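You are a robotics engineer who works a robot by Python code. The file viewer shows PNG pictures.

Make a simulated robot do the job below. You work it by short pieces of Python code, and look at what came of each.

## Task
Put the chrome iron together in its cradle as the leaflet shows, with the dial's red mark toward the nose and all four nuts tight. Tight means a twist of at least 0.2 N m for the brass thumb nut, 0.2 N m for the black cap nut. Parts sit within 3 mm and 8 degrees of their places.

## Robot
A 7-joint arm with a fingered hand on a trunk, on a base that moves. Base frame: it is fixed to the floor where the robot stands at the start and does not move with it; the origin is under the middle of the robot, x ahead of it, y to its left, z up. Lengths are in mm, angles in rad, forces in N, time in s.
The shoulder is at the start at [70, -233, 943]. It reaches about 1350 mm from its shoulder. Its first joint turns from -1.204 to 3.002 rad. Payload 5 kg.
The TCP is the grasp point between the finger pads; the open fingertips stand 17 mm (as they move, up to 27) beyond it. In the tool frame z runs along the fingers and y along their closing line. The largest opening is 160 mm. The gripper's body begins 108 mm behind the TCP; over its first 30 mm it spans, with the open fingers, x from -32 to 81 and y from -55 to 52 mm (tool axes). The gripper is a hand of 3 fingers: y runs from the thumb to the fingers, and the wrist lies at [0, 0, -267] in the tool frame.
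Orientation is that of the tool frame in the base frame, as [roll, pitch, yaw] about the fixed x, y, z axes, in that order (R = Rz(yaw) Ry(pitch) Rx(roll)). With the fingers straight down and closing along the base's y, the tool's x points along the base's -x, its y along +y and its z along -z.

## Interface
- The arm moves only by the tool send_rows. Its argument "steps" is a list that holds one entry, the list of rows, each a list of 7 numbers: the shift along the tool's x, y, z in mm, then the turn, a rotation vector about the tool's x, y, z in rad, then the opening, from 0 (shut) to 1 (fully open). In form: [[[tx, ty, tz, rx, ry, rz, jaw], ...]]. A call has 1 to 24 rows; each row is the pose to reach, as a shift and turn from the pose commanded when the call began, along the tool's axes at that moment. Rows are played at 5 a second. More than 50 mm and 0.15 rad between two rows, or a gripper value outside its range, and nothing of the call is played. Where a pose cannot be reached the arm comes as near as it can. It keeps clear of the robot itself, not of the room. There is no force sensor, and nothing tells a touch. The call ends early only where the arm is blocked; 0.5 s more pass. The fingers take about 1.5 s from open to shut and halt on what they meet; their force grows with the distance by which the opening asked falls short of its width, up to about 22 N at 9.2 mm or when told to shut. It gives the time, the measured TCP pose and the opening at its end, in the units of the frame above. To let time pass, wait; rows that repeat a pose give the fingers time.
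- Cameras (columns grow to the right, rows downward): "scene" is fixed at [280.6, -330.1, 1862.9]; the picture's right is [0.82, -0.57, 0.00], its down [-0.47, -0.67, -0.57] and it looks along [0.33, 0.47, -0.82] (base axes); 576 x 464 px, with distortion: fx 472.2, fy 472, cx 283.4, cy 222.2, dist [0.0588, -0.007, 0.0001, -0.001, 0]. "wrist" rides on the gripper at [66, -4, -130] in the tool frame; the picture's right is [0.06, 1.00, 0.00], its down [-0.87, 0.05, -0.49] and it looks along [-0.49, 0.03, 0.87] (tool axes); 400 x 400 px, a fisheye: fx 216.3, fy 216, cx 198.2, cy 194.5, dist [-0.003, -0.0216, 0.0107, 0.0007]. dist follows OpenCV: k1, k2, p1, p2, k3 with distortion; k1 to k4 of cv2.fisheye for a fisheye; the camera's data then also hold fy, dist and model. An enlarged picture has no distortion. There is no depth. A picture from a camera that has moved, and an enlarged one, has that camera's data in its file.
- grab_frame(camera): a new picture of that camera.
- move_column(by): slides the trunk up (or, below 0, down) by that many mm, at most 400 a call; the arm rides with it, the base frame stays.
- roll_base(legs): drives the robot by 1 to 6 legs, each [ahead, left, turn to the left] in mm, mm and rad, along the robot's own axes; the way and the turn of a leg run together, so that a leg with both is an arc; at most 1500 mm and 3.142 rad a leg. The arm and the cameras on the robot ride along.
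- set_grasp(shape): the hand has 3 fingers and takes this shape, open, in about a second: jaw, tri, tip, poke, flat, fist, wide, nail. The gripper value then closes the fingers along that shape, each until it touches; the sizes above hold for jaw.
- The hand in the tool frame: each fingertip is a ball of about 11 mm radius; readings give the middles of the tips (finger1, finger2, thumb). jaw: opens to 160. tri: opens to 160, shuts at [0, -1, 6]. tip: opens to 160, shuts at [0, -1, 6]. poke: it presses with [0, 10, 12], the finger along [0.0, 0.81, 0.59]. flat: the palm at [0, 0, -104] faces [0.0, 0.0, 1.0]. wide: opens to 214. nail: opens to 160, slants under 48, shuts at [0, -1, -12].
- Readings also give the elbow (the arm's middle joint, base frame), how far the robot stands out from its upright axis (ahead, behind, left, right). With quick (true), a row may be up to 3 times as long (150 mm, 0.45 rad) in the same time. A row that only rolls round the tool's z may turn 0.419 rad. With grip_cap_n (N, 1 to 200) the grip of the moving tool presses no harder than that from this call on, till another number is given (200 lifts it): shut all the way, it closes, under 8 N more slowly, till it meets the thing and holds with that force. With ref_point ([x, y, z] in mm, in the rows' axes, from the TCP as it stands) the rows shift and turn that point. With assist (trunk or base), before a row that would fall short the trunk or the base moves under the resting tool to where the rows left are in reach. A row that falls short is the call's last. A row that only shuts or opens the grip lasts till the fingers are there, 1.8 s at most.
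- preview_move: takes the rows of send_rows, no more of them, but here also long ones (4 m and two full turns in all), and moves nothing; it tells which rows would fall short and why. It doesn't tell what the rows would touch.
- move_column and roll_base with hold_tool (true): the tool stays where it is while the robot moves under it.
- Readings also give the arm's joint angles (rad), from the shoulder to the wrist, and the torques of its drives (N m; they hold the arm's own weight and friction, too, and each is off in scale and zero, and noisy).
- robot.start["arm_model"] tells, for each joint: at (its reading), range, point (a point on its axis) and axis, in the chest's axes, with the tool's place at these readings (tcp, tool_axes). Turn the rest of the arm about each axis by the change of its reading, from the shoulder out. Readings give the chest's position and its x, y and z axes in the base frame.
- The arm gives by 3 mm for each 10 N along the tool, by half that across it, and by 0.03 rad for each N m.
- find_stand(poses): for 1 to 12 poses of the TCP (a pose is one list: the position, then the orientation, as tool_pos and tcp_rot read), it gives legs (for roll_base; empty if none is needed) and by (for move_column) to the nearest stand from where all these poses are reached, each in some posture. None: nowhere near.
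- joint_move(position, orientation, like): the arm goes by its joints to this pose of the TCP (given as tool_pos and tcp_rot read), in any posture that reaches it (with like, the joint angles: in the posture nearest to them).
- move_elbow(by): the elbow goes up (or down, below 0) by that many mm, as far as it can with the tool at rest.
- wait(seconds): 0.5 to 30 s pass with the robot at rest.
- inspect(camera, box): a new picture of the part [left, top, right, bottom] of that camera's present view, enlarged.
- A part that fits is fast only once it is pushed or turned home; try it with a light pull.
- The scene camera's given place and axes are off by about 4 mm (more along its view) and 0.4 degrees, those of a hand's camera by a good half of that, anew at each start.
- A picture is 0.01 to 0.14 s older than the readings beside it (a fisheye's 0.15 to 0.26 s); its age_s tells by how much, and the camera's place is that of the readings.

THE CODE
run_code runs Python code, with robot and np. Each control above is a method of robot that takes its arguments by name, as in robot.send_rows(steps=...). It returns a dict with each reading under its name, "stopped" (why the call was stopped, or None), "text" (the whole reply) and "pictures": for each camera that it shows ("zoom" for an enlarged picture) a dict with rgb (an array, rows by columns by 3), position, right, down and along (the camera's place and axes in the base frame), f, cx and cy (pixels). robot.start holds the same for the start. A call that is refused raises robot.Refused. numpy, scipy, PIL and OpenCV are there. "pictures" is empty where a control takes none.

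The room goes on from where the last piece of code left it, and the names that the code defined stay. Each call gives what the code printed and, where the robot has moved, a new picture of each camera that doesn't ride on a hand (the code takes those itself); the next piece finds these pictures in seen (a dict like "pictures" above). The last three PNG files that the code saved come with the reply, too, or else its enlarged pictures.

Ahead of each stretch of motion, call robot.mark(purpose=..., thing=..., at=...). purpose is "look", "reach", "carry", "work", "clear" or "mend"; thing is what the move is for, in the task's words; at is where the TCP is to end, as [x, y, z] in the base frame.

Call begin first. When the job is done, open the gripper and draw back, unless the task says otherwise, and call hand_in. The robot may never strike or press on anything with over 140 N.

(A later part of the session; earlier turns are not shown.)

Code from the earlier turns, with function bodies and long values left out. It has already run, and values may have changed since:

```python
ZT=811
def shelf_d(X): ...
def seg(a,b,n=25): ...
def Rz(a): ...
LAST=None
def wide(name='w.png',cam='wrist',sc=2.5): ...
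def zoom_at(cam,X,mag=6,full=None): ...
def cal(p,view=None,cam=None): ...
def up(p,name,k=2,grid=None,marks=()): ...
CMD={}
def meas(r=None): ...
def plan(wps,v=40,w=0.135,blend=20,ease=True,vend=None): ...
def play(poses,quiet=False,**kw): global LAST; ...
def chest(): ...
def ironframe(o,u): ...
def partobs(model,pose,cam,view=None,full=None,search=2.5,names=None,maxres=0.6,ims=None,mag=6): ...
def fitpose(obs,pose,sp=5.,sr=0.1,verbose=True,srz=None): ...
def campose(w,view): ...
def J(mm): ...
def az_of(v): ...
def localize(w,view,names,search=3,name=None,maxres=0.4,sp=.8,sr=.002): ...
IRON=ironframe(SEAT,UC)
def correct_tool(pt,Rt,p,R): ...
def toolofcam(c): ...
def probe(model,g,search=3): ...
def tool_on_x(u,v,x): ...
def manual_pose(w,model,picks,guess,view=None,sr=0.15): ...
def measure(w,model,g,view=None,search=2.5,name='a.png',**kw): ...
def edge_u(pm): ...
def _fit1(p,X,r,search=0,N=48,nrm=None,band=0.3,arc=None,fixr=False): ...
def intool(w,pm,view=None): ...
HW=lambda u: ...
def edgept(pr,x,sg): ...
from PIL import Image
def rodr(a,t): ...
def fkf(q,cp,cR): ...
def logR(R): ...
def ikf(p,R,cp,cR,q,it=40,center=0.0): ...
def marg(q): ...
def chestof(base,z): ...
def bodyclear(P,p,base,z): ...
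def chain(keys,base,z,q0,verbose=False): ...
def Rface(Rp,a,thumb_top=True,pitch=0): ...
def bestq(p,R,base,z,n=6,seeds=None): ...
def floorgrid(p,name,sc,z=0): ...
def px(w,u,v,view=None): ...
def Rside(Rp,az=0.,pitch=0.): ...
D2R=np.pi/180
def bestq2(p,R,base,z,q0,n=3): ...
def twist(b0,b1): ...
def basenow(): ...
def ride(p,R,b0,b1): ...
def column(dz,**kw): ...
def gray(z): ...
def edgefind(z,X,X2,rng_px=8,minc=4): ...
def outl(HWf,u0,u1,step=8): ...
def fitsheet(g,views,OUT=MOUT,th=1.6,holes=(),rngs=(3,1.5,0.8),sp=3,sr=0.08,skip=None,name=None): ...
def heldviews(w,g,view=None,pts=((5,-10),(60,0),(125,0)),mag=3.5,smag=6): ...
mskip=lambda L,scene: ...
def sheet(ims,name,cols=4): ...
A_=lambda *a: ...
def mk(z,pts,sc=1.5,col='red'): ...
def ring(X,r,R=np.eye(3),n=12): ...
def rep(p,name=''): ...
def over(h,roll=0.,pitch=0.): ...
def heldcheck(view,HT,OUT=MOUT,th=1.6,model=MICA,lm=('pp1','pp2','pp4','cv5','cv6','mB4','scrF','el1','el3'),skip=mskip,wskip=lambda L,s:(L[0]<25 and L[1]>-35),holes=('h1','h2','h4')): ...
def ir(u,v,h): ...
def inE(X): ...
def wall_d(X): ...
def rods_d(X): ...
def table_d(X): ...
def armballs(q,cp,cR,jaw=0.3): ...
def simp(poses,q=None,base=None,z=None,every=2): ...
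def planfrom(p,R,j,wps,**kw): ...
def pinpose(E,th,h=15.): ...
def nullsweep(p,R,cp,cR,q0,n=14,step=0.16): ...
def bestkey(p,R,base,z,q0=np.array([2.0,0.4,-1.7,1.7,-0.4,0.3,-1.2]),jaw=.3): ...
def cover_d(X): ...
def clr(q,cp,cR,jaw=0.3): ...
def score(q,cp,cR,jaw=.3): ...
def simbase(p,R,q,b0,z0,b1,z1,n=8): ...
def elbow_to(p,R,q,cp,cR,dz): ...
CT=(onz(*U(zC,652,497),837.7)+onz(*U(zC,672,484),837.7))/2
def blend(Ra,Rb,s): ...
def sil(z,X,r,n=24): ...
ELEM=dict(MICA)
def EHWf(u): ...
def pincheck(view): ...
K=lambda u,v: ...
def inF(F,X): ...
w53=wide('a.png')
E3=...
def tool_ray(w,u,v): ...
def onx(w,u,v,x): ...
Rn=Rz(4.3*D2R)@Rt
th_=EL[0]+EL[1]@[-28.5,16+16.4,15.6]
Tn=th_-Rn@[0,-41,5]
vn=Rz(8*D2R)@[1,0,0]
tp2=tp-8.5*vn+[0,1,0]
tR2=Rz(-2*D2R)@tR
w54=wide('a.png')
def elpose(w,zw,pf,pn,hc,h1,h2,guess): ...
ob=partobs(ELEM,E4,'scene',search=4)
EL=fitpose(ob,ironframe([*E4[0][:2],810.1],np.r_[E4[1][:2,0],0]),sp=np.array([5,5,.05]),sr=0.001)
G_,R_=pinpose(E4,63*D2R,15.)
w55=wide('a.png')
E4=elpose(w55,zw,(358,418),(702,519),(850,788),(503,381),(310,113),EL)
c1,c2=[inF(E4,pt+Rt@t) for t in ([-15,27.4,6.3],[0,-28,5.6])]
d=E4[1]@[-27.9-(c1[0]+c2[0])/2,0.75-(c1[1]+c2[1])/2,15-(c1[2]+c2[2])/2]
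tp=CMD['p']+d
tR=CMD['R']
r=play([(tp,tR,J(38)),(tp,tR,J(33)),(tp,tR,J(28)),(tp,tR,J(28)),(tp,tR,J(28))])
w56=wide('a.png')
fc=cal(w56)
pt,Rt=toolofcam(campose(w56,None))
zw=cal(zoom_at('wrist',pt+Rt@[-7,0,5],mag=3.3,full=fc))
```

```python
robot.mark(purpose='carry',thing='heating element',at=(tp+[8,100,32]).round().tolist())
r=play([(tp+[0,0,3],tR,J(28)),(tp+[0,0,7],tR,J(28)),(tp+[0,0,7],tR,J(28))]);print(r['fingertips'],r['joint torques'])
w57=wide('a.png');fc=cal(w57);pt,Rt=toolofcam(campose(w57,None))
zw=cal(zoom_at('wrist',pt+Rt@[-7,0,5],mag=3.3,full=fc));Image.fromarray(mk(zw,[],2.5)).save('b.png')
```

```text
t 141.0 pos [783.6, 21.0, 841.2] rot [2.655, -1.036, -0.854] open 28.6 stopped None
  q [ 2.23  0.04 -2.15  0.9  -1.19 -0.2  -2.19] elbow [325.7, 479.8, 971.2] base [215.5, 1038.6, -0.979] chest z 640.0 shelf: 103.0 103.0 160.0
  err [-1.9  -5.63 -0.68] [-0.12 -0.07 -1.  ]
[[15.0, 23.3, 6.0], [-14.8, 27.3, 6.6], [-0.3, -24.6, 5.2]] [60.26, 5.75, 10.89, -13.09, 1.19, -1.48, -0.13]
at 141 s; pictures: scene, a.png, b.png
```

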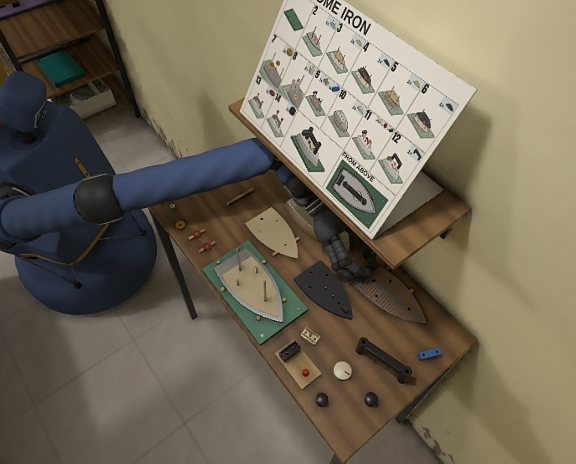

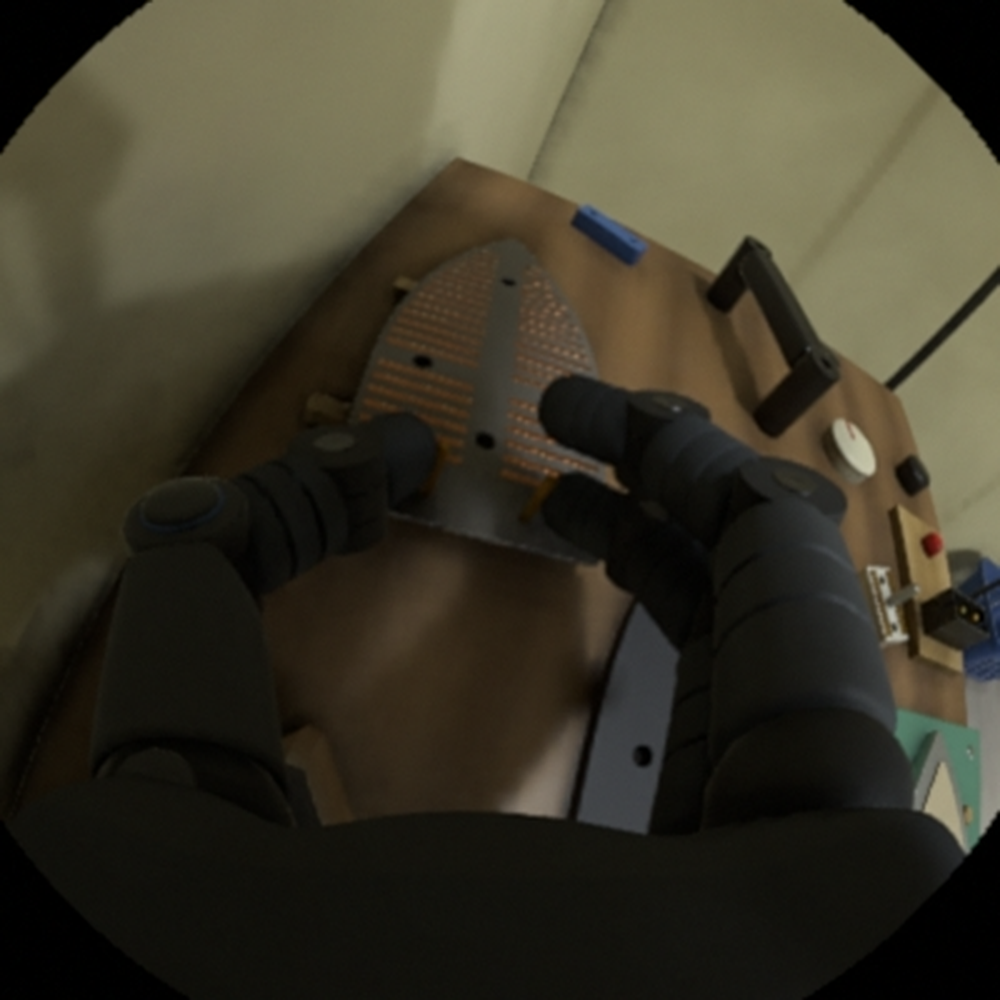

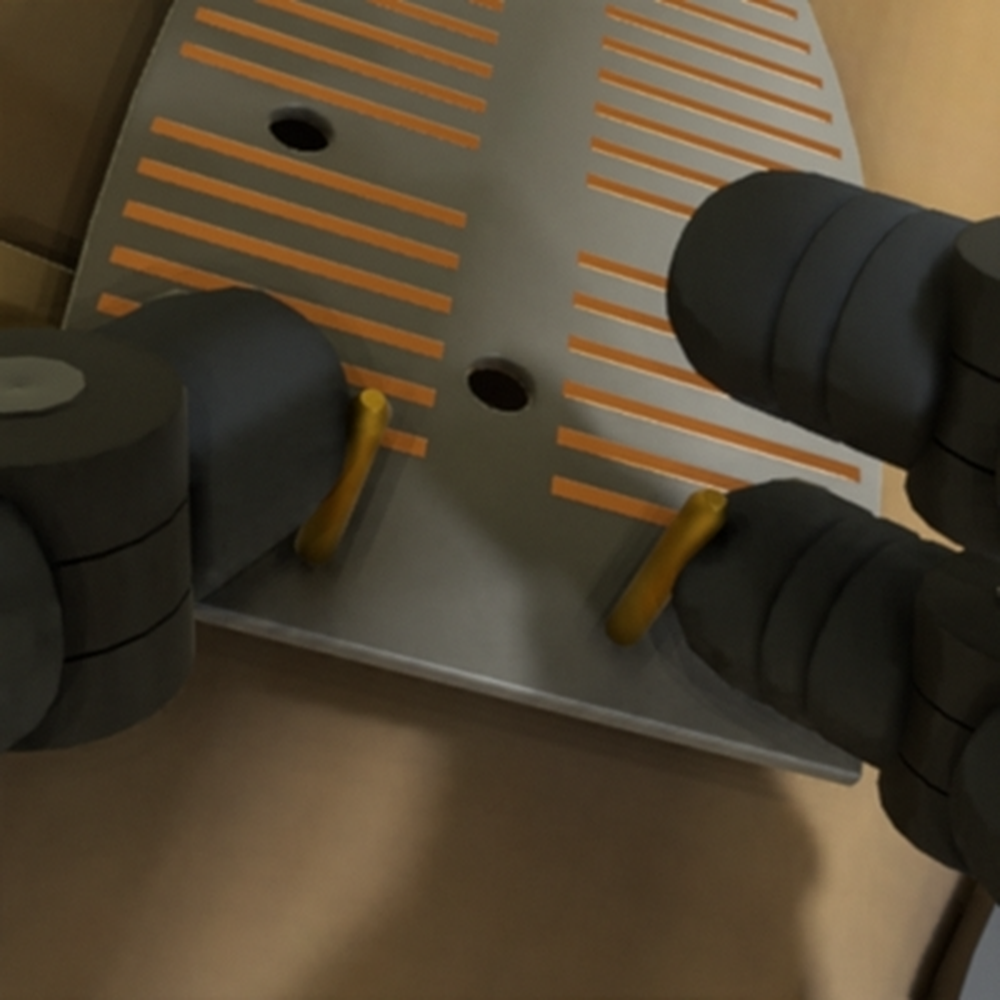

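```python
p0=CMD['p'].copy();tR2=Rz(2*D2R)@tR
mid=pt+Rt@[-7.5,1.3,5.8];print(mid)
dl=np.array([793.3,121.6,857.9])-mid;print(dl)
ps=plan([(p0+[1,8,dl[2]+5],tR,J(28),14),(p0+dl+[0,0,5],tR2,J(28),24)]);simp(ps,every=3)
r=play(ps);print(r['fingertips'])
w58=wide('a.png');fc=cal(w58);pt,Rt=toolofcam(campose(w58,None));print(pt+Rt@[-7.5,1.3,5.8])
zw=cal(zoom_at('wrist',pt+Rt@[-7,0,5],mag=3.3,full=fc));Image.fromarray(mk(zw,[],2.5)).save('b.png')
zs=cal(zoom_at('scene',[800,50,820],mag=5));up(zs,'c.png')
```

```text
[779.54  18.92 832.99]
[ 13.76 102.68  24.91]
0 [786.  28. 848.] [ 2.24  0.04 -2.14  0.91 -1.18 -0.19 -2.2 ] {'shelf': 49, 'wall': 27, 'rods': 154, 'table': 48, 'cover': 26, 'm': 28} [325. 477. 971.]
3 [789.  56. 872.] [ 2.27  0.03 -2.12  0.93 -1.21 -0.18 -2.19] {'shelf': 26, 'wall': 23, 'rods': 171, 'table': 72, 'cover': 39, 'm': 25} [323. 490. 987.]
6 [798. 119. 872.] [ 2.32  0.04 -2.08  1.07 -1.27 -0.2  -2.09] {'shelf': 25, 'wall': 13, 'rods': 188, 'table': 72, 'cover': 34, 'm': 19} [ 311.  503. 1008.]
7 [799. 129. 872.] [ 2.33  0.03 -2.08  1.09 -1.28 -0.2  -2.08] {'shelf': 27, 'wall': 11, 'rods': 188, 'table': 72, 'cover': 34, 'm': 18} [ 310.  506. 1012.]
worst {'shelf': 25, 'wall': 11, 'rods': 154, 'table': 48, 'cover': 26, 'm': 18}
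t 143.1 pos [799.4, 121.6, 871.4] rot [2.655, -1.038, -0.817] open 28.6 stopped None
  q [ 2.33  0.03 -2.1   1.07 -1.27 -0.19 -2.07] elbow [312.2, 511.7, 1014.8] base [215.5, 1038.5, -0.979] chest z 641.9 shelf: 73.0 73.0 129.0
  err [ 0.14 -7.71 -0.39] [-0.2  -0.15 -0.88]
[[15.0, 22.7, 5.0], [-14.8, 27.3, 6.6], [-0.3, -24.6, 5.2]]
[795.43 120.17 862.95]
at 143 s; pictures: scene, a.png, b.png, c.png
```

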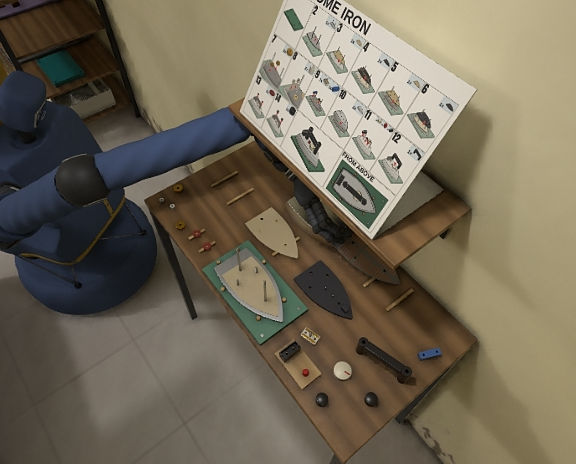

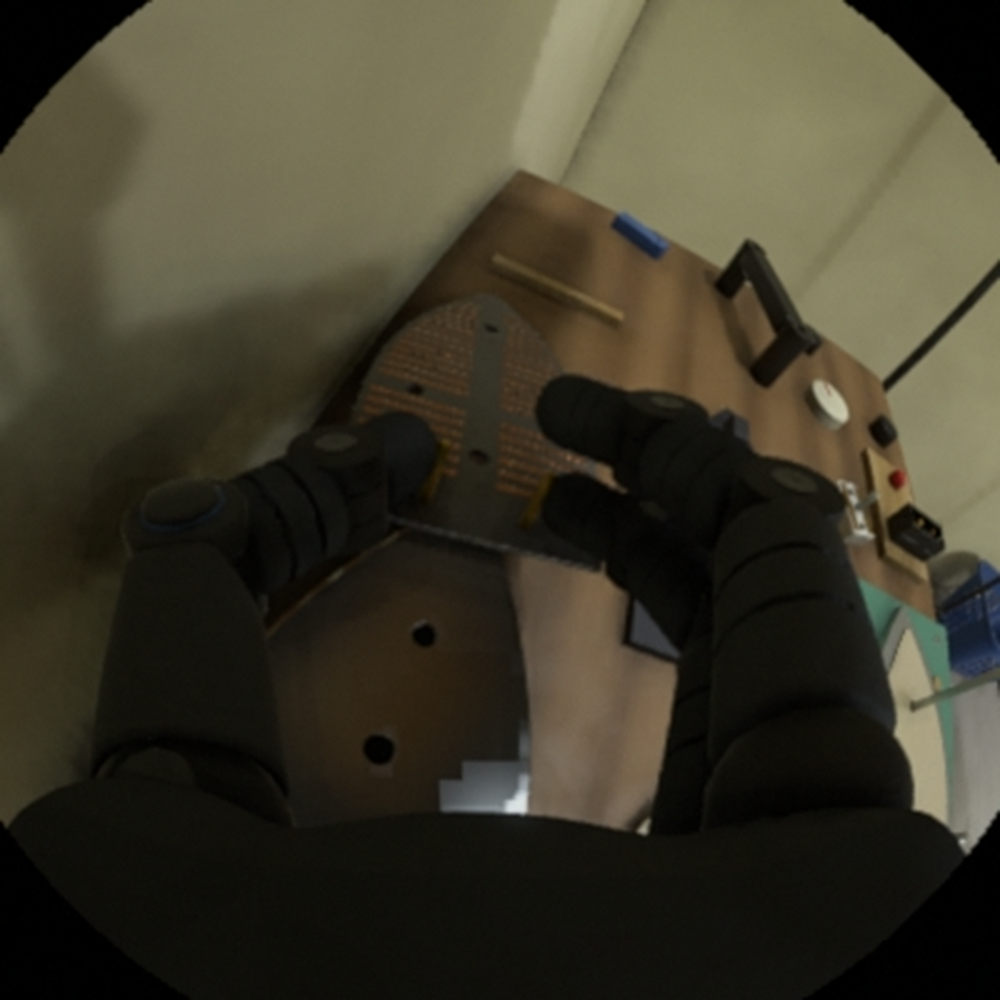

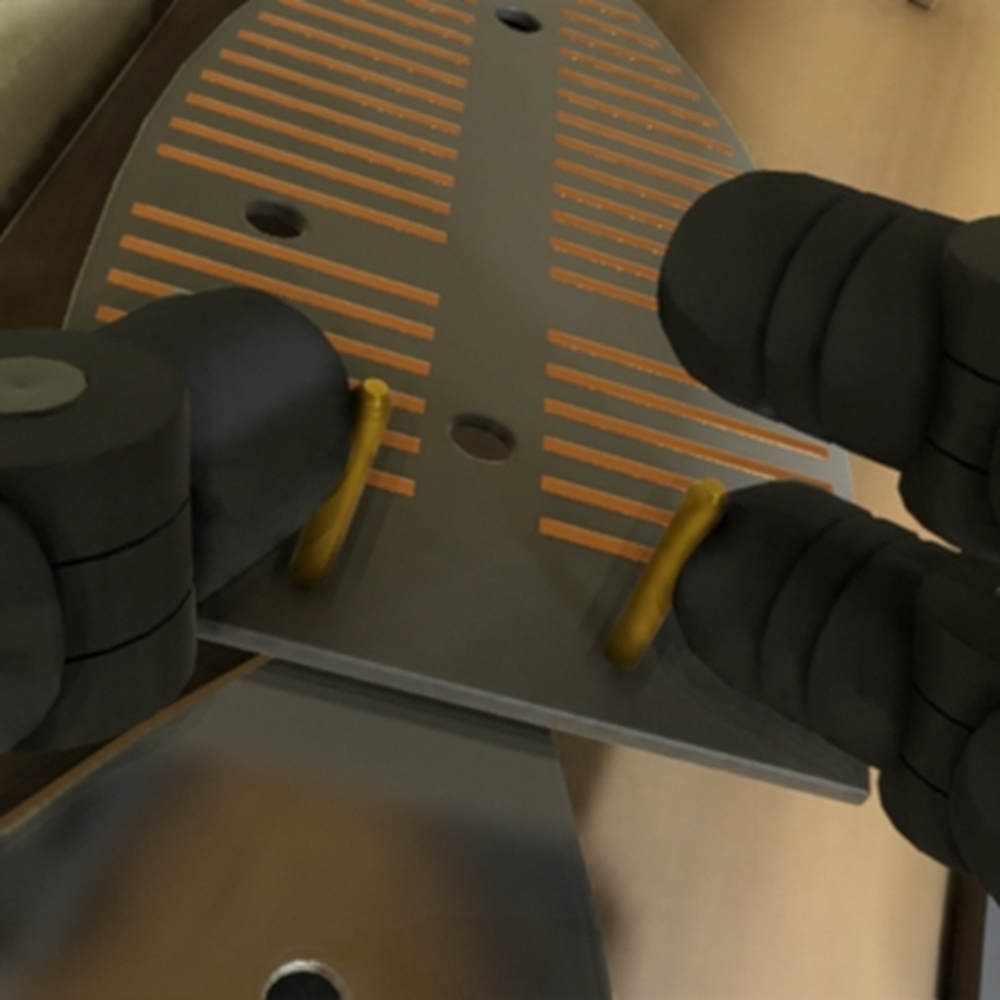

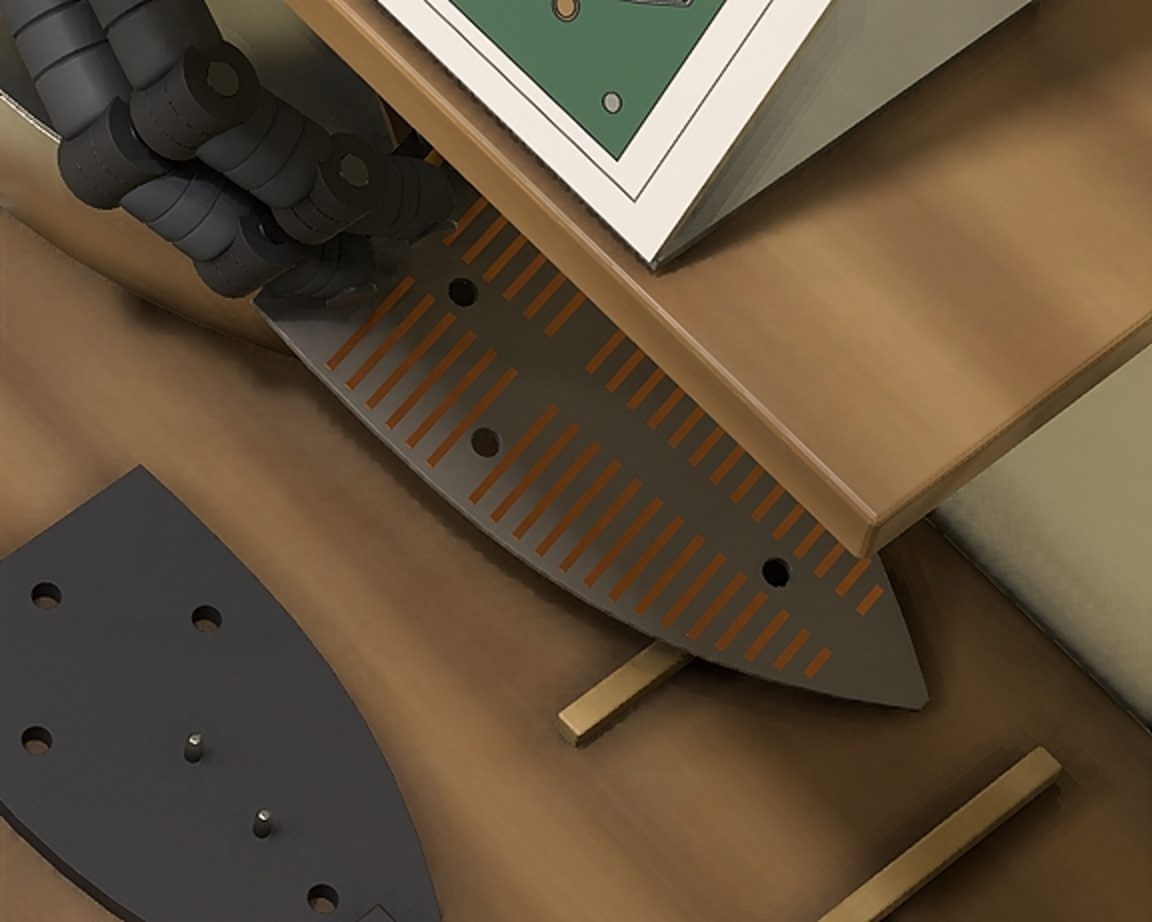

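```python
localize(w58,'w58',['cv5','cv6'],search=4,maxres=.7,sp=1.5,sr=.002)
zw=cal(zw,'w58');g=(np.array([800,97,843.]),Rz(2*D2R)@EL[1]@rodr([0,1,0],14*D2R))
pk=[('pf',A_(-27.9,16,23),zw,K(374,386)),('pn',A_(-27.9,-16,23),zw,K(711,486)),('hc',A_(-37.6,-42.3,0),zw,K(869,793)),('h1',A_(0,0,0),zw,K(481,438)),('h2',A_(30,28,0),zw,K(276,218)),('h4',A_(106,0,0),zw,K(519,19))]
E5=fitpose(pk,g,sp=20,sr=.2);print(E5[0],np.degrees(logR(EL[1].T@E5[1])),'cover tip in element',inF(E5,CT),'nose z',(E5[0]+E5[1]@[154,0,-2])[2]-ZT)
E6=fitpose(pk+partobs(ELEM,E5,'scene',search=4,names=['h1','h3','h4']),E5);print('with scene',inF(E6,CT),(E6[0]+E6[1]@[154,0,-2])[2]-ZT)
pt,Rt=toolofcam(campose(w58,'w58'));print([inF(E5,pt+Rt@t) for t in ([-15,27.4,6.3],[0,-24.6,5.2])])
```

```text
loc w58 ['cv6'] res [0.] world corr [-0.76 -0.74  0.3 ] [-0.01  0.01 -0.  ] sd [0.36 0.51 1.44]
fit n 6 res [0.8 1.1 0.5 1.8 1.  1.2] sd [0.07 0.27 0.31] [0.12 0.17 0.1 ]
[800.4   96.74 841.11] [ 0.61 15.09  2.72] cover tip in element [-12.9  -3.7  -6.9] nose z -0.45945958812967547
fit n 9 res [1.7 1.8 1.1 1.6 1.8 1.5 1.9 0.9 3.1] sd [0.06 0.06 0.1 ] [0.11 0.16 0.08]
with scene [-12.8  -3.7  -7. ] -0.04474295096906644
[array([-28.9, -27. ,  15.2]), array([-27.9,  27.1,  15.6])]
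at 143 s; pictures: 785_zoom.png, 786_zoom.png, 787_zoom.png
```

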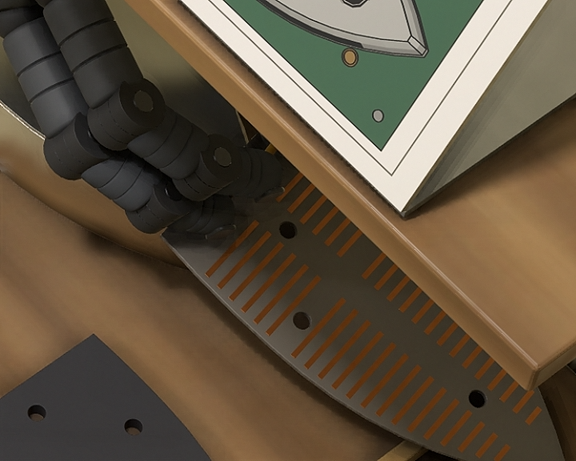

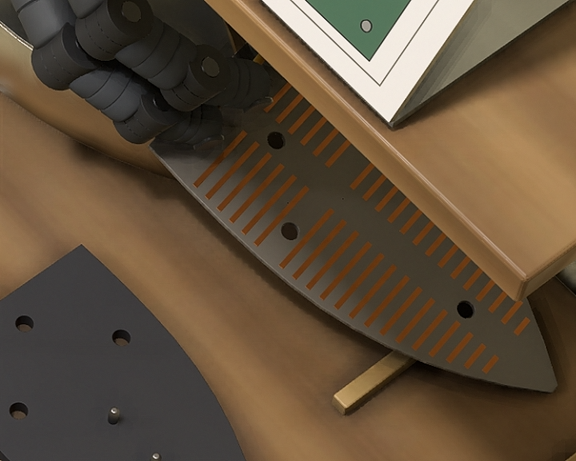

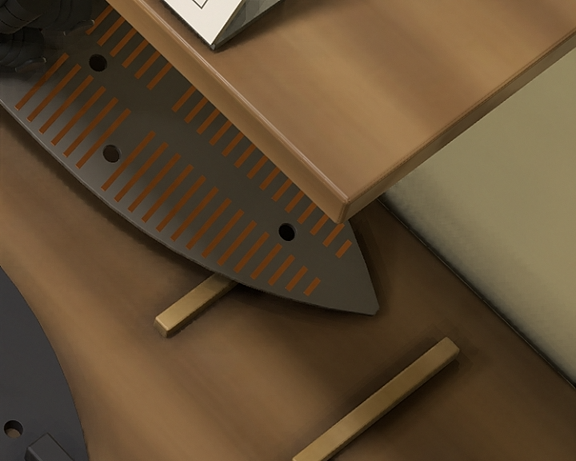

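```python
p0=CMD['p'].copy();tR=CMD['R'];p1=p0+[-0.3,0.8,-5.6]
r=play([(p0+[0,.4,-3],tR,J(28)),(p1,tR,J(28))],quiet=True)
robot.mark(purpose='reach',thing='heating element',at=[775,50,835])
r=play([(p1,tR,J(40)),(p1+[-1,0,4],tR,J(41)),(p1+[-4,0,22],tR,J(41)),(p1+[-14,-4,32],tR,J(41))]);print(r['fingertips'])
zs=cal(zoom_at('scene',[800,50,820],mag=5));up(zs,'c.png');w59=wide('a.png')
g=(E6[0]+[0,1,-4.7],E6[1]@rodr([0,1,0],-1.7*D2R)@rodr([1,0,0],-5*D2R))
ims=[];ob=partobs(ELEM,g,'scene',search=4,names=['h1','h3','h4'],ims=ims)+partobs(ELEM,g,'wrist',None,w59,search=5,maxres=.8,ims=ims);sheet(ims,'b.png',7)
E7=fitpose(ob,g);print(E7[0],np.degrees(logR(ironframe([0,0,0],np.r_[E7[1][:2,0],0])[1].T@E7[1])),inF(E7,CT),(E7[0]+E7[1]@[154,0,-2])[2]-ZT)
```

```text
!! clock: 145.8
tool_pos: [792.4, 124.2, 887.9]
tcp_rot: [2.643, -1.024, -0.795]
opening: 40.6
shape: jaw
fingertips: [[15.1, 31.2, 5.9], [-15.0, 31.8, 7.3], [-0.7, -32.2, 5.4]]
joint angles: [2.351, 0.038, -2.087, 1.075, -1.285, -0.173, -2.103]
joint torques: [89.68, 37.19, 18.89, -41.33, 1.06, -1.35, -0.22]
elbow: [306.4, 513.2, 1025.7]
joints allow a turn about the tool's z of: [5.236, -1.047]
trunk travel left (down, up): [-32.0, 908.0]
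robot x, y, heading: [215.6, 1038.8, -0.977]
stands out: [1113.0, 280.0, 280.0, 321.0]
chest position: [218.5, 1037.1, 640.4]
chest axes: [[0.5611, -0.8277, -0.0075], [0.8277, 0.5612, -0.0008], [0.0048, -0.0058, 1.0]]
t 145.8 pos [792.4, 124.2, 887.9] rot [2.643, -1.024, -0.795] open 40.6 stopped None
  q [ 2.35  0.04 -2.09  1.07 -1.28 -0.17 -2.1 ] elbow [306.4, 513.2, 1025.7] base [215.6, 1038.8, -0.977] chest z 640.4 shelf: 58.0 58.0 111.0
err [  7.44  -1.91 -10.29]
[[15.1, 31.2, 5.9], [-15.0, 31.8, 7.3], [-0.7, -32.2, 5.4]]
fit n 4 res [0.1 3.  0.  2.6] sd [0.09 0.08 0.17] [0.51 0.49 0.23]
[800.49  98.32 835.79] [-1.37 13.48  0.16] [-13.   -3.6  -1.2] -1.6712914573516855
at 146 s; pictures: scene, c.png, a.png, b.png
```

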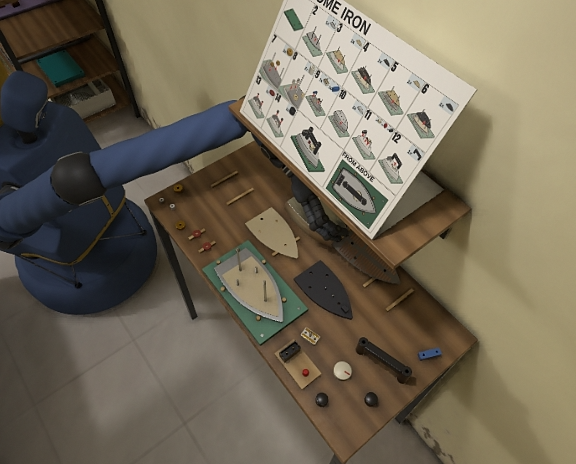

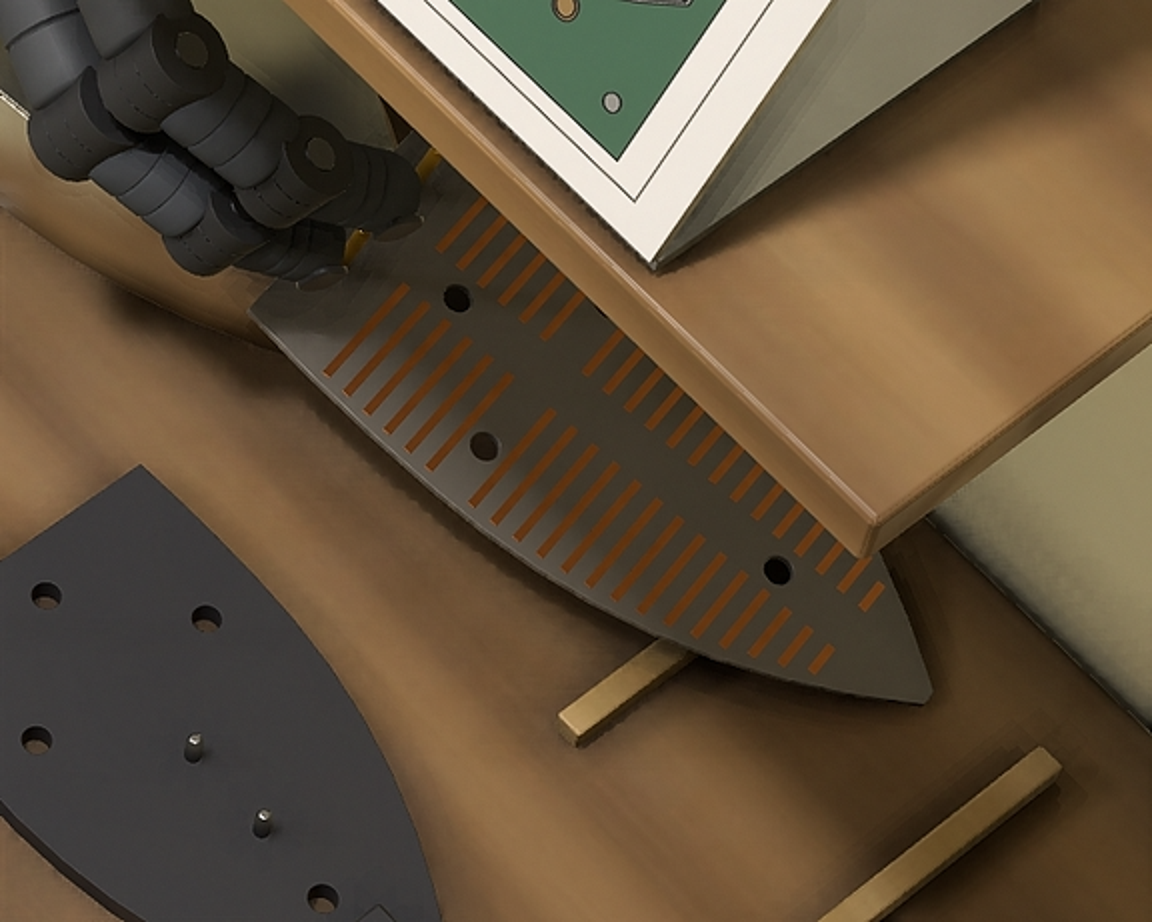

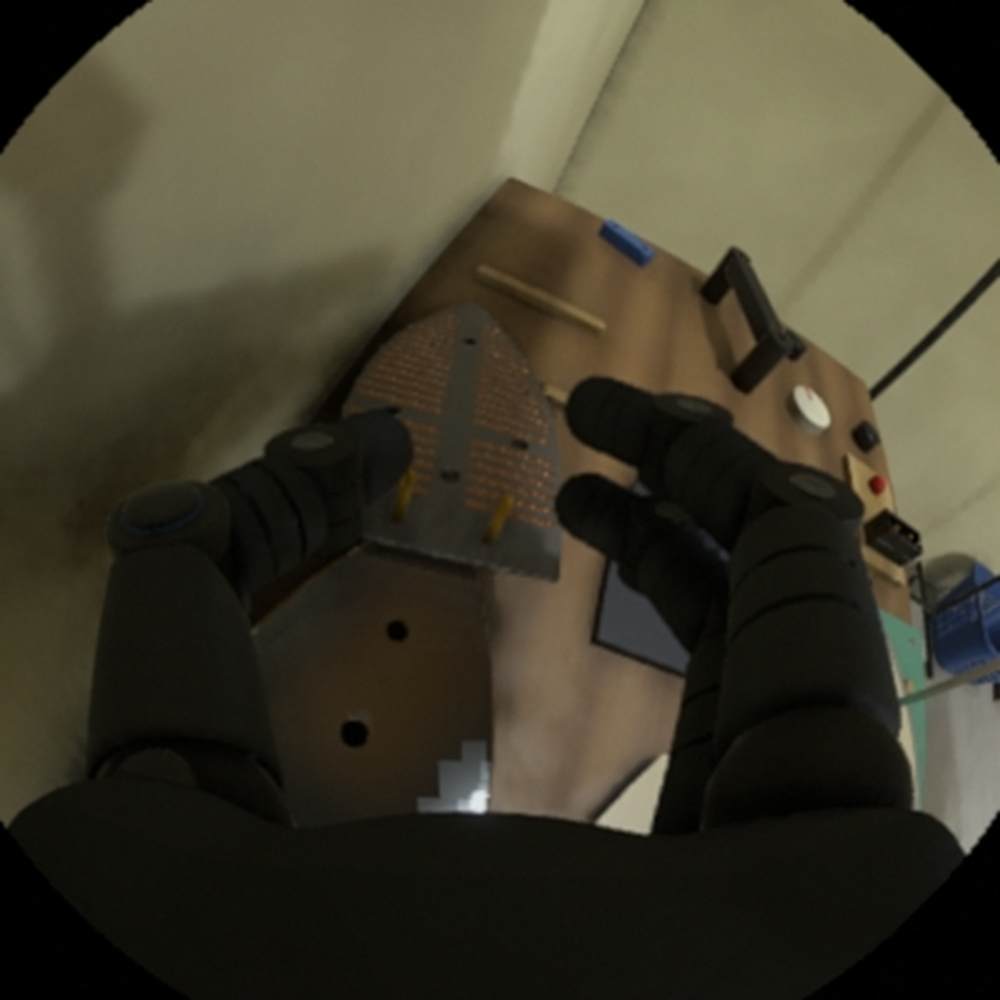

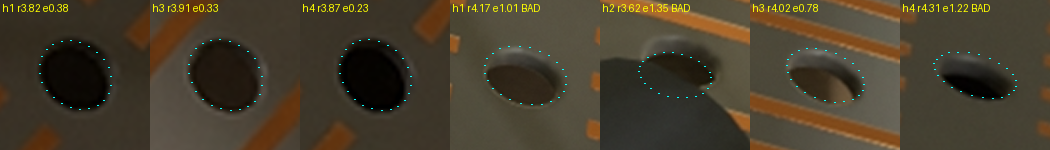

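```python
robot.mark(purpose='mend',thing='shelf',at=[788,118,880])
qhit=np.array(LAST['joint angles']);chit=chest()
p0=CMD['p'].copy()
r=play([(p0+[3,-2,-15],CMD['R'],J(41)),(p0+[2,-6,-18],CMD['R'],J(41))]);print(r['joint torques'])
X,rr=armballs(qhit,*chit,J(41));d=shelf_d(X);i=np.argsort(d-rr)[:4];print(i,X[i].round(),d[i].round(1),rr[i]);print(fkf(qhit,*chit)[2].round(),fkf(qhit,*chit)[0])
```

```text
t 147.3 pos [786.8, 114.8, 881.2] rot [2.657, -1.036, -0.816] open 40.6 stopped None
  q [ 2.34  0.05 -2.09  1.08 -1.27 -0.19 -2.09] elbow [296.9, 508.9, 1020.3] base [215.5, 1038.5, -0.979] chest z 642.6 shelf: 62.0 62.0 118.0
  err [-0.16 -5.31  1.01] [-0.07 -0.11 -0.72]
[54.65, 7.95, 11.34, -13.94, 0.68, -1.47, -0.18]
[21 22 20 23] [[ 722.  433. 1068.]
 [ 722.  433. 1068.]
 [ 690.  440. 1064.]
 [ 722.  433. 1068.]] [58.2 58.2 64.5 58.2] [47.   45.   47.85 37.  ]
[[ 136.  899.  641.]
 [  64.  850.  641.]
 [ 126.  746.  758.]
 [ 306.  513. 1021.]
 [ 722.  433. 1068.]
 [ 742.  360. 1011.]
 [ 752.  313.  986.]] [790.66 128.13 890.06]
at 147 s; pictures: scene
```

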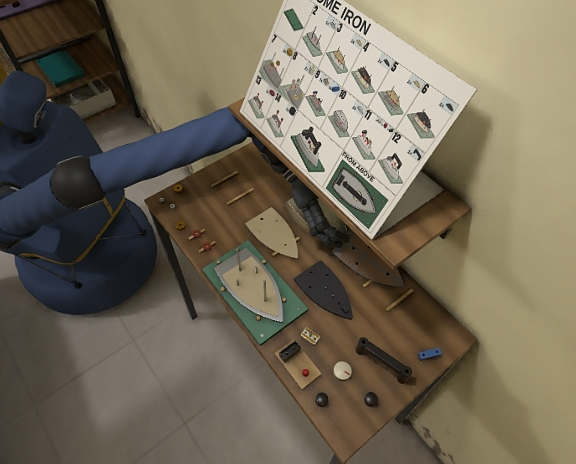

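```python
def armballs(q,cp,cR,jaw=0.3):
    p,R,P,A=fkf(q,cp,cR);pip=np.interp(jaw*160,[0,41,87,160],[51,64,72,69])
    X=[seg(P[2],P[3],8),seg(P[3],P[4],14),P[4:5],seg(P[4],P[5],3),P[5:6],seg(P[5],p-150*R[:,2],4)]
    r=[np.full(8,68),np.linspace(62,59,14),[60],np.full(3,45),[46],np.full(4,38)]
    H=np.array([[66,-4,-130],[40,0,-135],[15,35,-120],[-15,35,-120],[0,-35,-120],[0,-pip,-55],[15,pip,-55],[-15,pip,-55]]);X.append(p+H@R.T);r.append([20,15,20,20,22,17,15,15])
    return np.vstack(X),np.concatenate(r)
zs=cal(zoom_at('scene',[800,40,820],mag=5));up(zs,'c.png');w60=wide('a.png')
fc=cal(w60);pt,Rt=toolofcam(campose(w60,None));zw=cal(zoom_at('wrist',pt+Rt@[-7,0,25],mag=3,full=fc));Image.fromarray(mk(zw,[],2.5)).save('b.png')
```

```text
at 147 s; pictures: c.png, a.png, b.png
```

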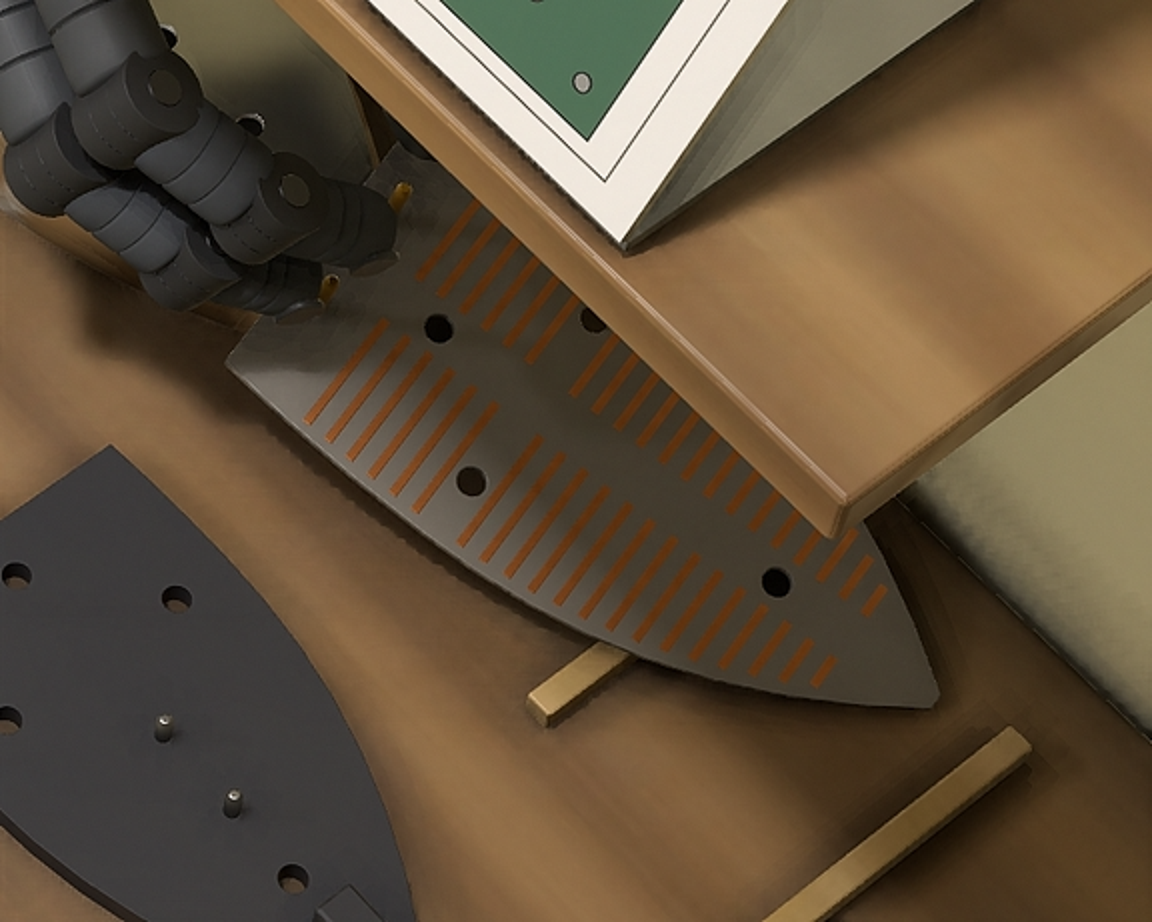

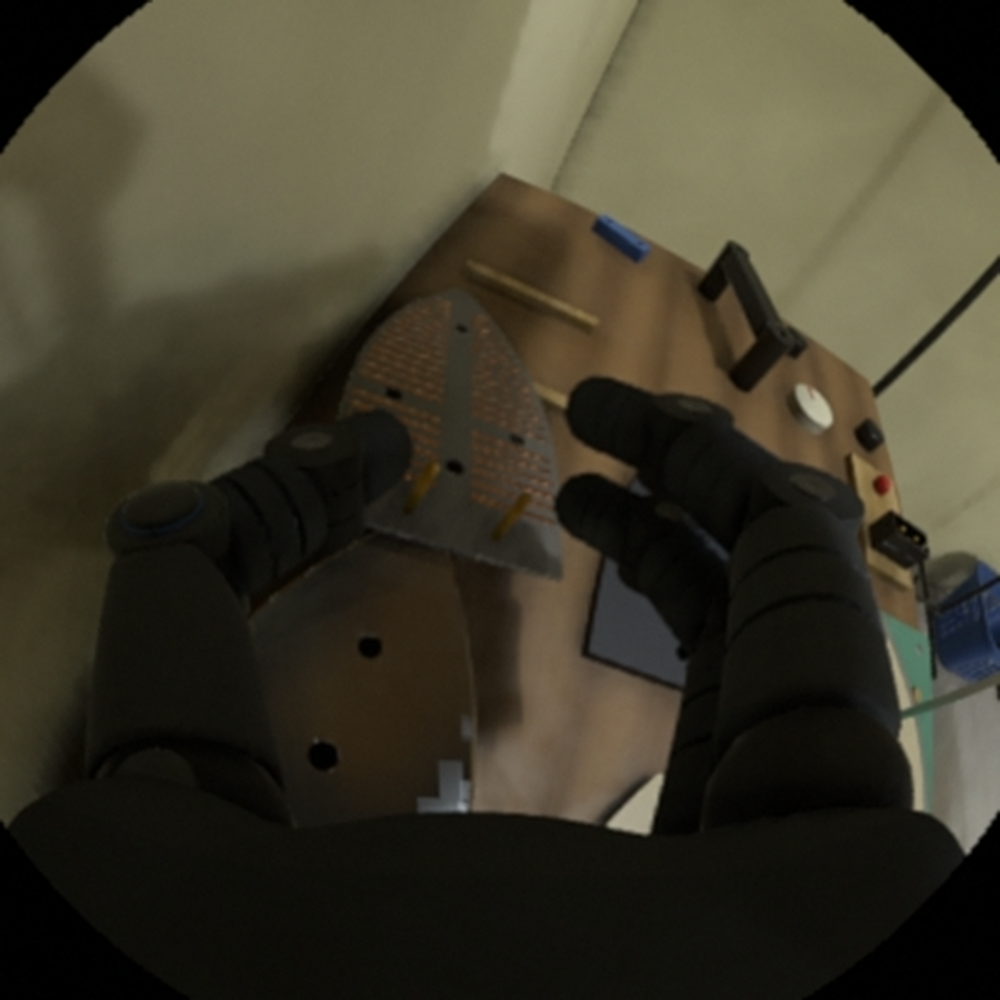

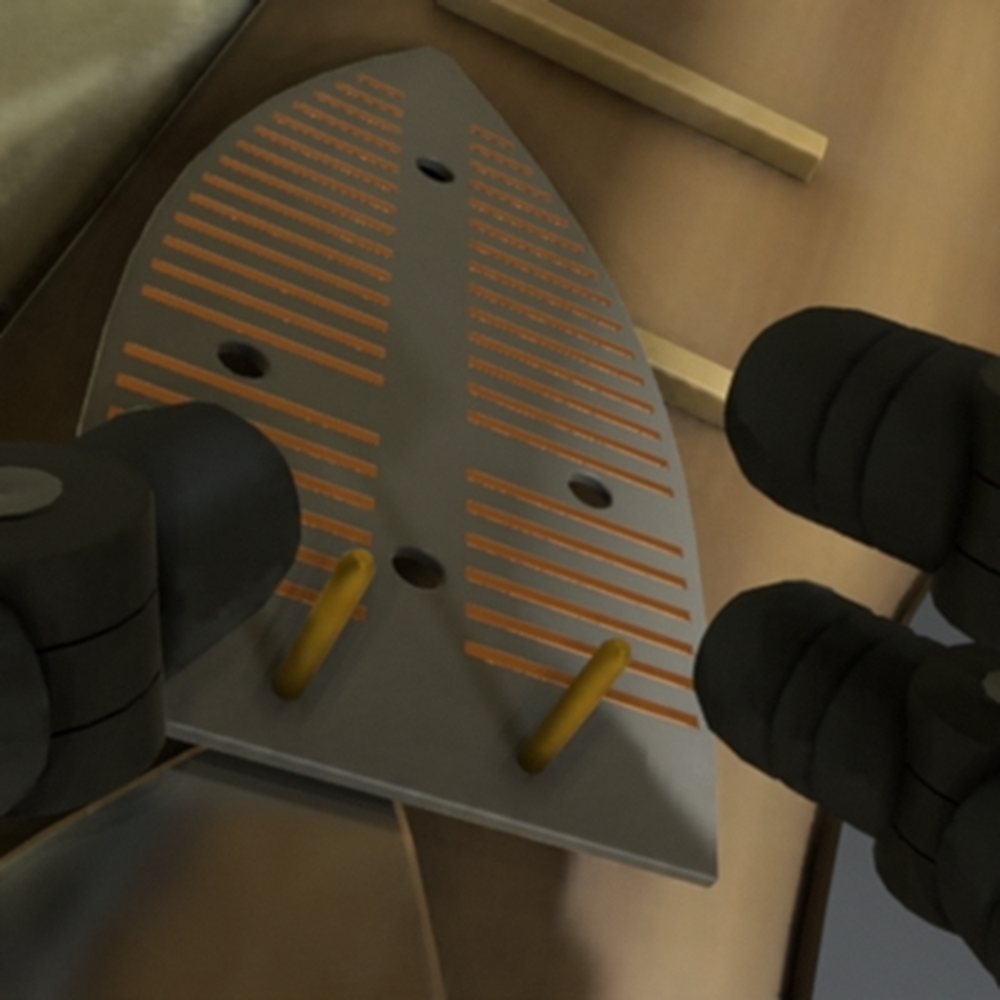

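```python
localize(w60,'w60',['cv5','cv6','pp2'],search=4,maxres=.8,sp=1.5,sr=.002)
zw=cal(zw,'w60')
pk=[('pf',A_(-27.9,16,23),zw,K(361,556)),('pn',A_(-27.9,-16,23),zw,K(619,647)),('hc',A_(-37.6,-42.3,0),zw,K(717,878)),('h1',A_(0,0,0),zw,K(419,568)),('h2',A_(30,28,0),zw,K(244,360)),('h3',A_(30,-28,0),zw,K(591,491)),('h4',A_(106,0,0),zw,K(436,170))]
E5=fitpose(pk,E7,sp=20,sr=.2)
E8=fitpose(pk+partobs(ELEM,E5,'scene',search=4,names=['h1','h3','h4']),E5)
Eh=ironframe(E8[0],np.r_[E8[1][:2,0],0]);print(E8[0],np.degrees(az_of(E8[1][:,0]))+90,np.degrees(logR(Eh[1].T@E8[1])),inF(E8,CT),(E8[0]+E8[1]@[154,0,-2])[2]-ZT)
for u in (-37,-20,0,15,30,45,60): print(u,(E8[0]+E8[1]@[u,-EHWf(u),-2]-[0,0,ZT]).round(1),(E8[0]+E8[1]@[u,-25,-2])[2]-ZT)
pt,Rt=toolofcam(campose(w60,'w60'));print([inF(E8,pt+Rt@t) for t in ([-15,31.5,6.3],[0,-32.3,5.2])])
```

```text
loc w60 ['cv5', 'cv6'] res [0.1 0.1] world corr [-1.34 -0.56 -0.09] [-0.01  0.02  0.02] sd [0.33 0.35 0.39]
fit n 7 res [1.1 0.7 0.1 0.9 0.5 0.3 0.8] sd [0.08 0.33 0.42] [0.14 0.19 0.12]
fit n 10 res [1.8 1.3 1.7 0.3 0.4 0.2 0.9 2.5 0.2 3. ] sd [0.06 0.06 0.11] [0.12 0.18 0.08]
[794.11  85.7  834.48] 18.402046310655734 [ 9.43 11.96 -0.99] [-23.2   6.7  -2.8] 0.951693230417618
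-37 [742.7 108.7  33.8] 36.59660873209805
-20 [745.9  92.3  29.9] 33.0661959480949
0 [750.6  73.3  25.5] 28.912769143385276
15 [754.7  59.2  22.3] 25.797699039853
30 [759.2  45.3  19.2] 22.68262893632084
45 [764.2  31.5  16.1] 19.567558832788563
60 [770.6  18.1  13.3] 16.4524887292564
[array([-38. , -29. ,  36.2]), array([-32.4,  35.4,  24.8])]
at 147 s; pictures: 808_zoom.png, 809_zoom.png, 810_zoom.png
```

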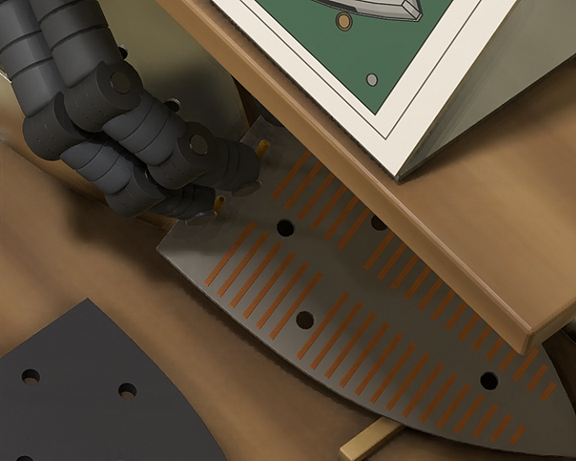

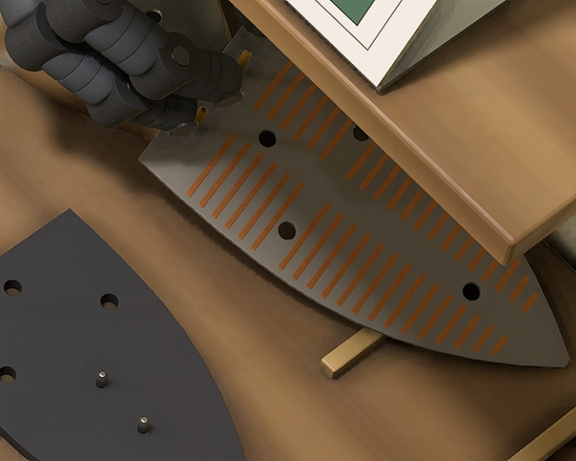

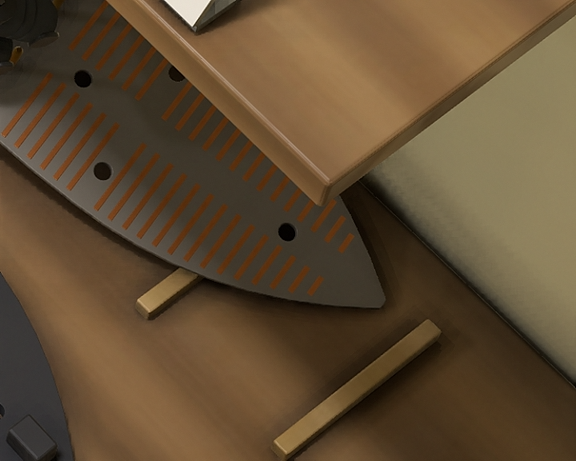

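```python
def slopeframe(E,pitch): 
    Eh=ironframe(E[0],np.r_[E[1][:2,0],0]);return Eh[1]@rodr([0,1,0],pitch)
def fingerpose(ball,R,o): return ball-R@np.array([0,o/2+10.8,6.])
def edgeball(E,u0,v,h):
    X=E[0]+E[1]@[u0,v,-2];return np.array([X[0],X[1],ZT+h])
U0=8
Ra=Rside(slopeframe(E8,5*D2R),0,50*D2R);Rb=Rside(slopeframe(E8,11*D2R),0,36*D2R)
Pa=fingerpose(edgeball(E8,U0,-66,30),Ra,46)
p0=CMD['p'].copy();R0=CMD['R'];off=CMD['p']-meas()[0]
Rm1=blend(R0,Rside(Rz(0.3)@IRON[1],0,8*D2R),0.45)
Rm2=Rside(Rz(-0.2)@IRON[1],0,33*D2R)
wps=[(p0+[-3,20,-1],None,None,14),(p0+[-45,28,0],blend(R0,Rm1,.35)),([715,125,885],Rm1),([712,70,875],Rm2,J(46)),(Pa,Ra,J(46),22)]
ps=plan(wps,v=32);q=simp(ps,every=2)
ps2=planfrom(Pa,Ra,J(46),[(fingerpose(edgeball(E8,U0,-58,16),Ra,46),Ra),(fingerpose(edgeball(E8,U0,-27,31),Rb,40),Rb),([740,60,900],Rside(IRON[1],0,25*D2R)),([600,120,975],Rside(IRON[1],0,15*D2R)),(ir(8,-25,125),Rside(IRON[1],0,9*D2R)),(ir(8,-25,58),None)])
q=simp(ps2,q,every=3)
```

```text
0 [786. 127. 880.] [ 2.34  0.05 -2.08  1.12 -1.28 -0.19 -2.07] {'shelf': 6, 'wall': 15, 'rods': 171, 'table': 72, 'cover': 35, 'm': 18} [ 297.  504. 1021.]
2 [765. 144. 880.] [ 2.36  0.15 -2.02  1.22 -1.26 -0.14 -2.03] {'shelf': -13, 'wall': 40, 'rods': 145, 'table': 83, 'cover': 45, 'm': 20} [ 246.  483. 1029.]
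4 [737. 144. 881.] [ 2.35  0.31 -1.91  1.28 -1.19 -0.02 -2.03] {'shelf': 11, 'wall': 79, 'rods': 104, 'table': 83, 'cover': 65, 'm': 27} [ 172.  441. 1015.]
6 [724. 133. 883.] [ 2.3   0.42 -1.82  1.26 -1.11  0.13 -2.04] {'shelf': 61, 'wall': 105, 'rods': 78, 'table': 74, 'cover': 85, 'm': 35} [125. 406. 984.]
8 [715. 120. 884.] [ 2.23  0.49 -1.74  1.21 -1.05  0.27 -2.01] {'shelf': 98, 'wall': 128, 'rods': 65, 'table': 63, 'cover': 104, 'm': 41} [ 98. 379. 950.]
10 [714. 101. 881.] [ 2.17  0.51 -1.66  1.13 -1.04  0.34 -1.86] {'shelf': 114, 'wall': 136, 'rods': 48, 'table': 50, 'cover': 118, 'm': 42} [ 98. 362. 923.]
12 [713.  82. 877.] [ 2.1   0.53 -1.58  1.08 -1.02  0.39 -1.69] {'shelf': 127, 'wall': 147, 'rods': 32, 'table': 40, 'cover': 133, 'm': 44} [ 96. 346. 894.]
14 [720.  69. 871.] [ 2.08  0.47 -1.6   0.89 -1.07  0.57 -1.72] {'shelf': 131, 'wall': 141, 'rods': 33, 'table': 37, 'cover': 129, 'm': 39} [134. 350. 894.]
16 [741.  67. 863.] [ 2.13  0.11 -2.26  0.32 -1.01  1.38 -1.91] {'shelf': 63, 'wall': 109, 'rods': 62, 'table': 39, 'cover': 107, 'm': 28} [307. 423. 918.]
18 [756.  65. 856.] [ 1.99  0.05 -2.44  0.06 -0.    1.75 -1.08] {'shelf': 57, 'wall': 89, 'rods': 0, 'table': 26, 'cover': 88, 'm': -99} [354. 410. 842.]
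worst {'shelf': -17, 'wall': 15, 'rods': 0, 'table': 26, 'cover': 35, 'm': -99}
0 [764.  67. 846.] [ 2.01  0.08 -2.42  0.16 -0.    1.68 -1.08] {'shelf': 60, 'wall': 80, 'rods': 4, 'table': 26, 'cover': 79, 'm': -99} [338. 406. 855.]
3 [770.  67. 873.] [ 1.85 -0.07 -2.23 -0.27 -0.17  1.77 -1.16] {'shelf': 104, 'wall': 66, 'rods': -50, 'table': -59, 'cover': 67, 'm': -99} [426. 438. 772.]
6 [709.  73. 916.] [ 1.99 -0.06 -2.1  -0.27 -1.61  1.49 -2.56] {'shelf': 98, 'wall': 146, 'rods': 27, 'table': -7, 'cover': 124, 'm': -99} [407. 456. 853.]
9 [615. 114. 967.] [ 2.11 -0.05 -1.68 -0.27 -1.77  1.16 -3.13] {'shelf': 71, 'wall': 151, 'rods': 68, 'table': 54, 'cover': 123, 'm': -99} [389. 485. 922.]
12 [525. 177. 951.] [ 2.19 -0.51 -1.46 -0.27 -1.77  0.99 -3.3 ] {'shelf': -31, 'wall': -120, 'rods': 328, 'table': 76, 'cover': 183, 'm': -99} [530. 700. 919.]
15 [502. 194. 877.] [ 2.15 -0.56 -1.45 -0.27 -1.77  0.97 -3.3 ] {'shelf': -5, 'wall': -149, 'rods': 357, 'table': 28, 'cover': 179, 'm': -99} [548. 718. 895.]
worst {'shelf': -31, 'wall': -149, 'rods': -50, 'table': -59, 'cover': 67, 'm': -99}
at 147 s; pictures: none, as the robot has not moved
```

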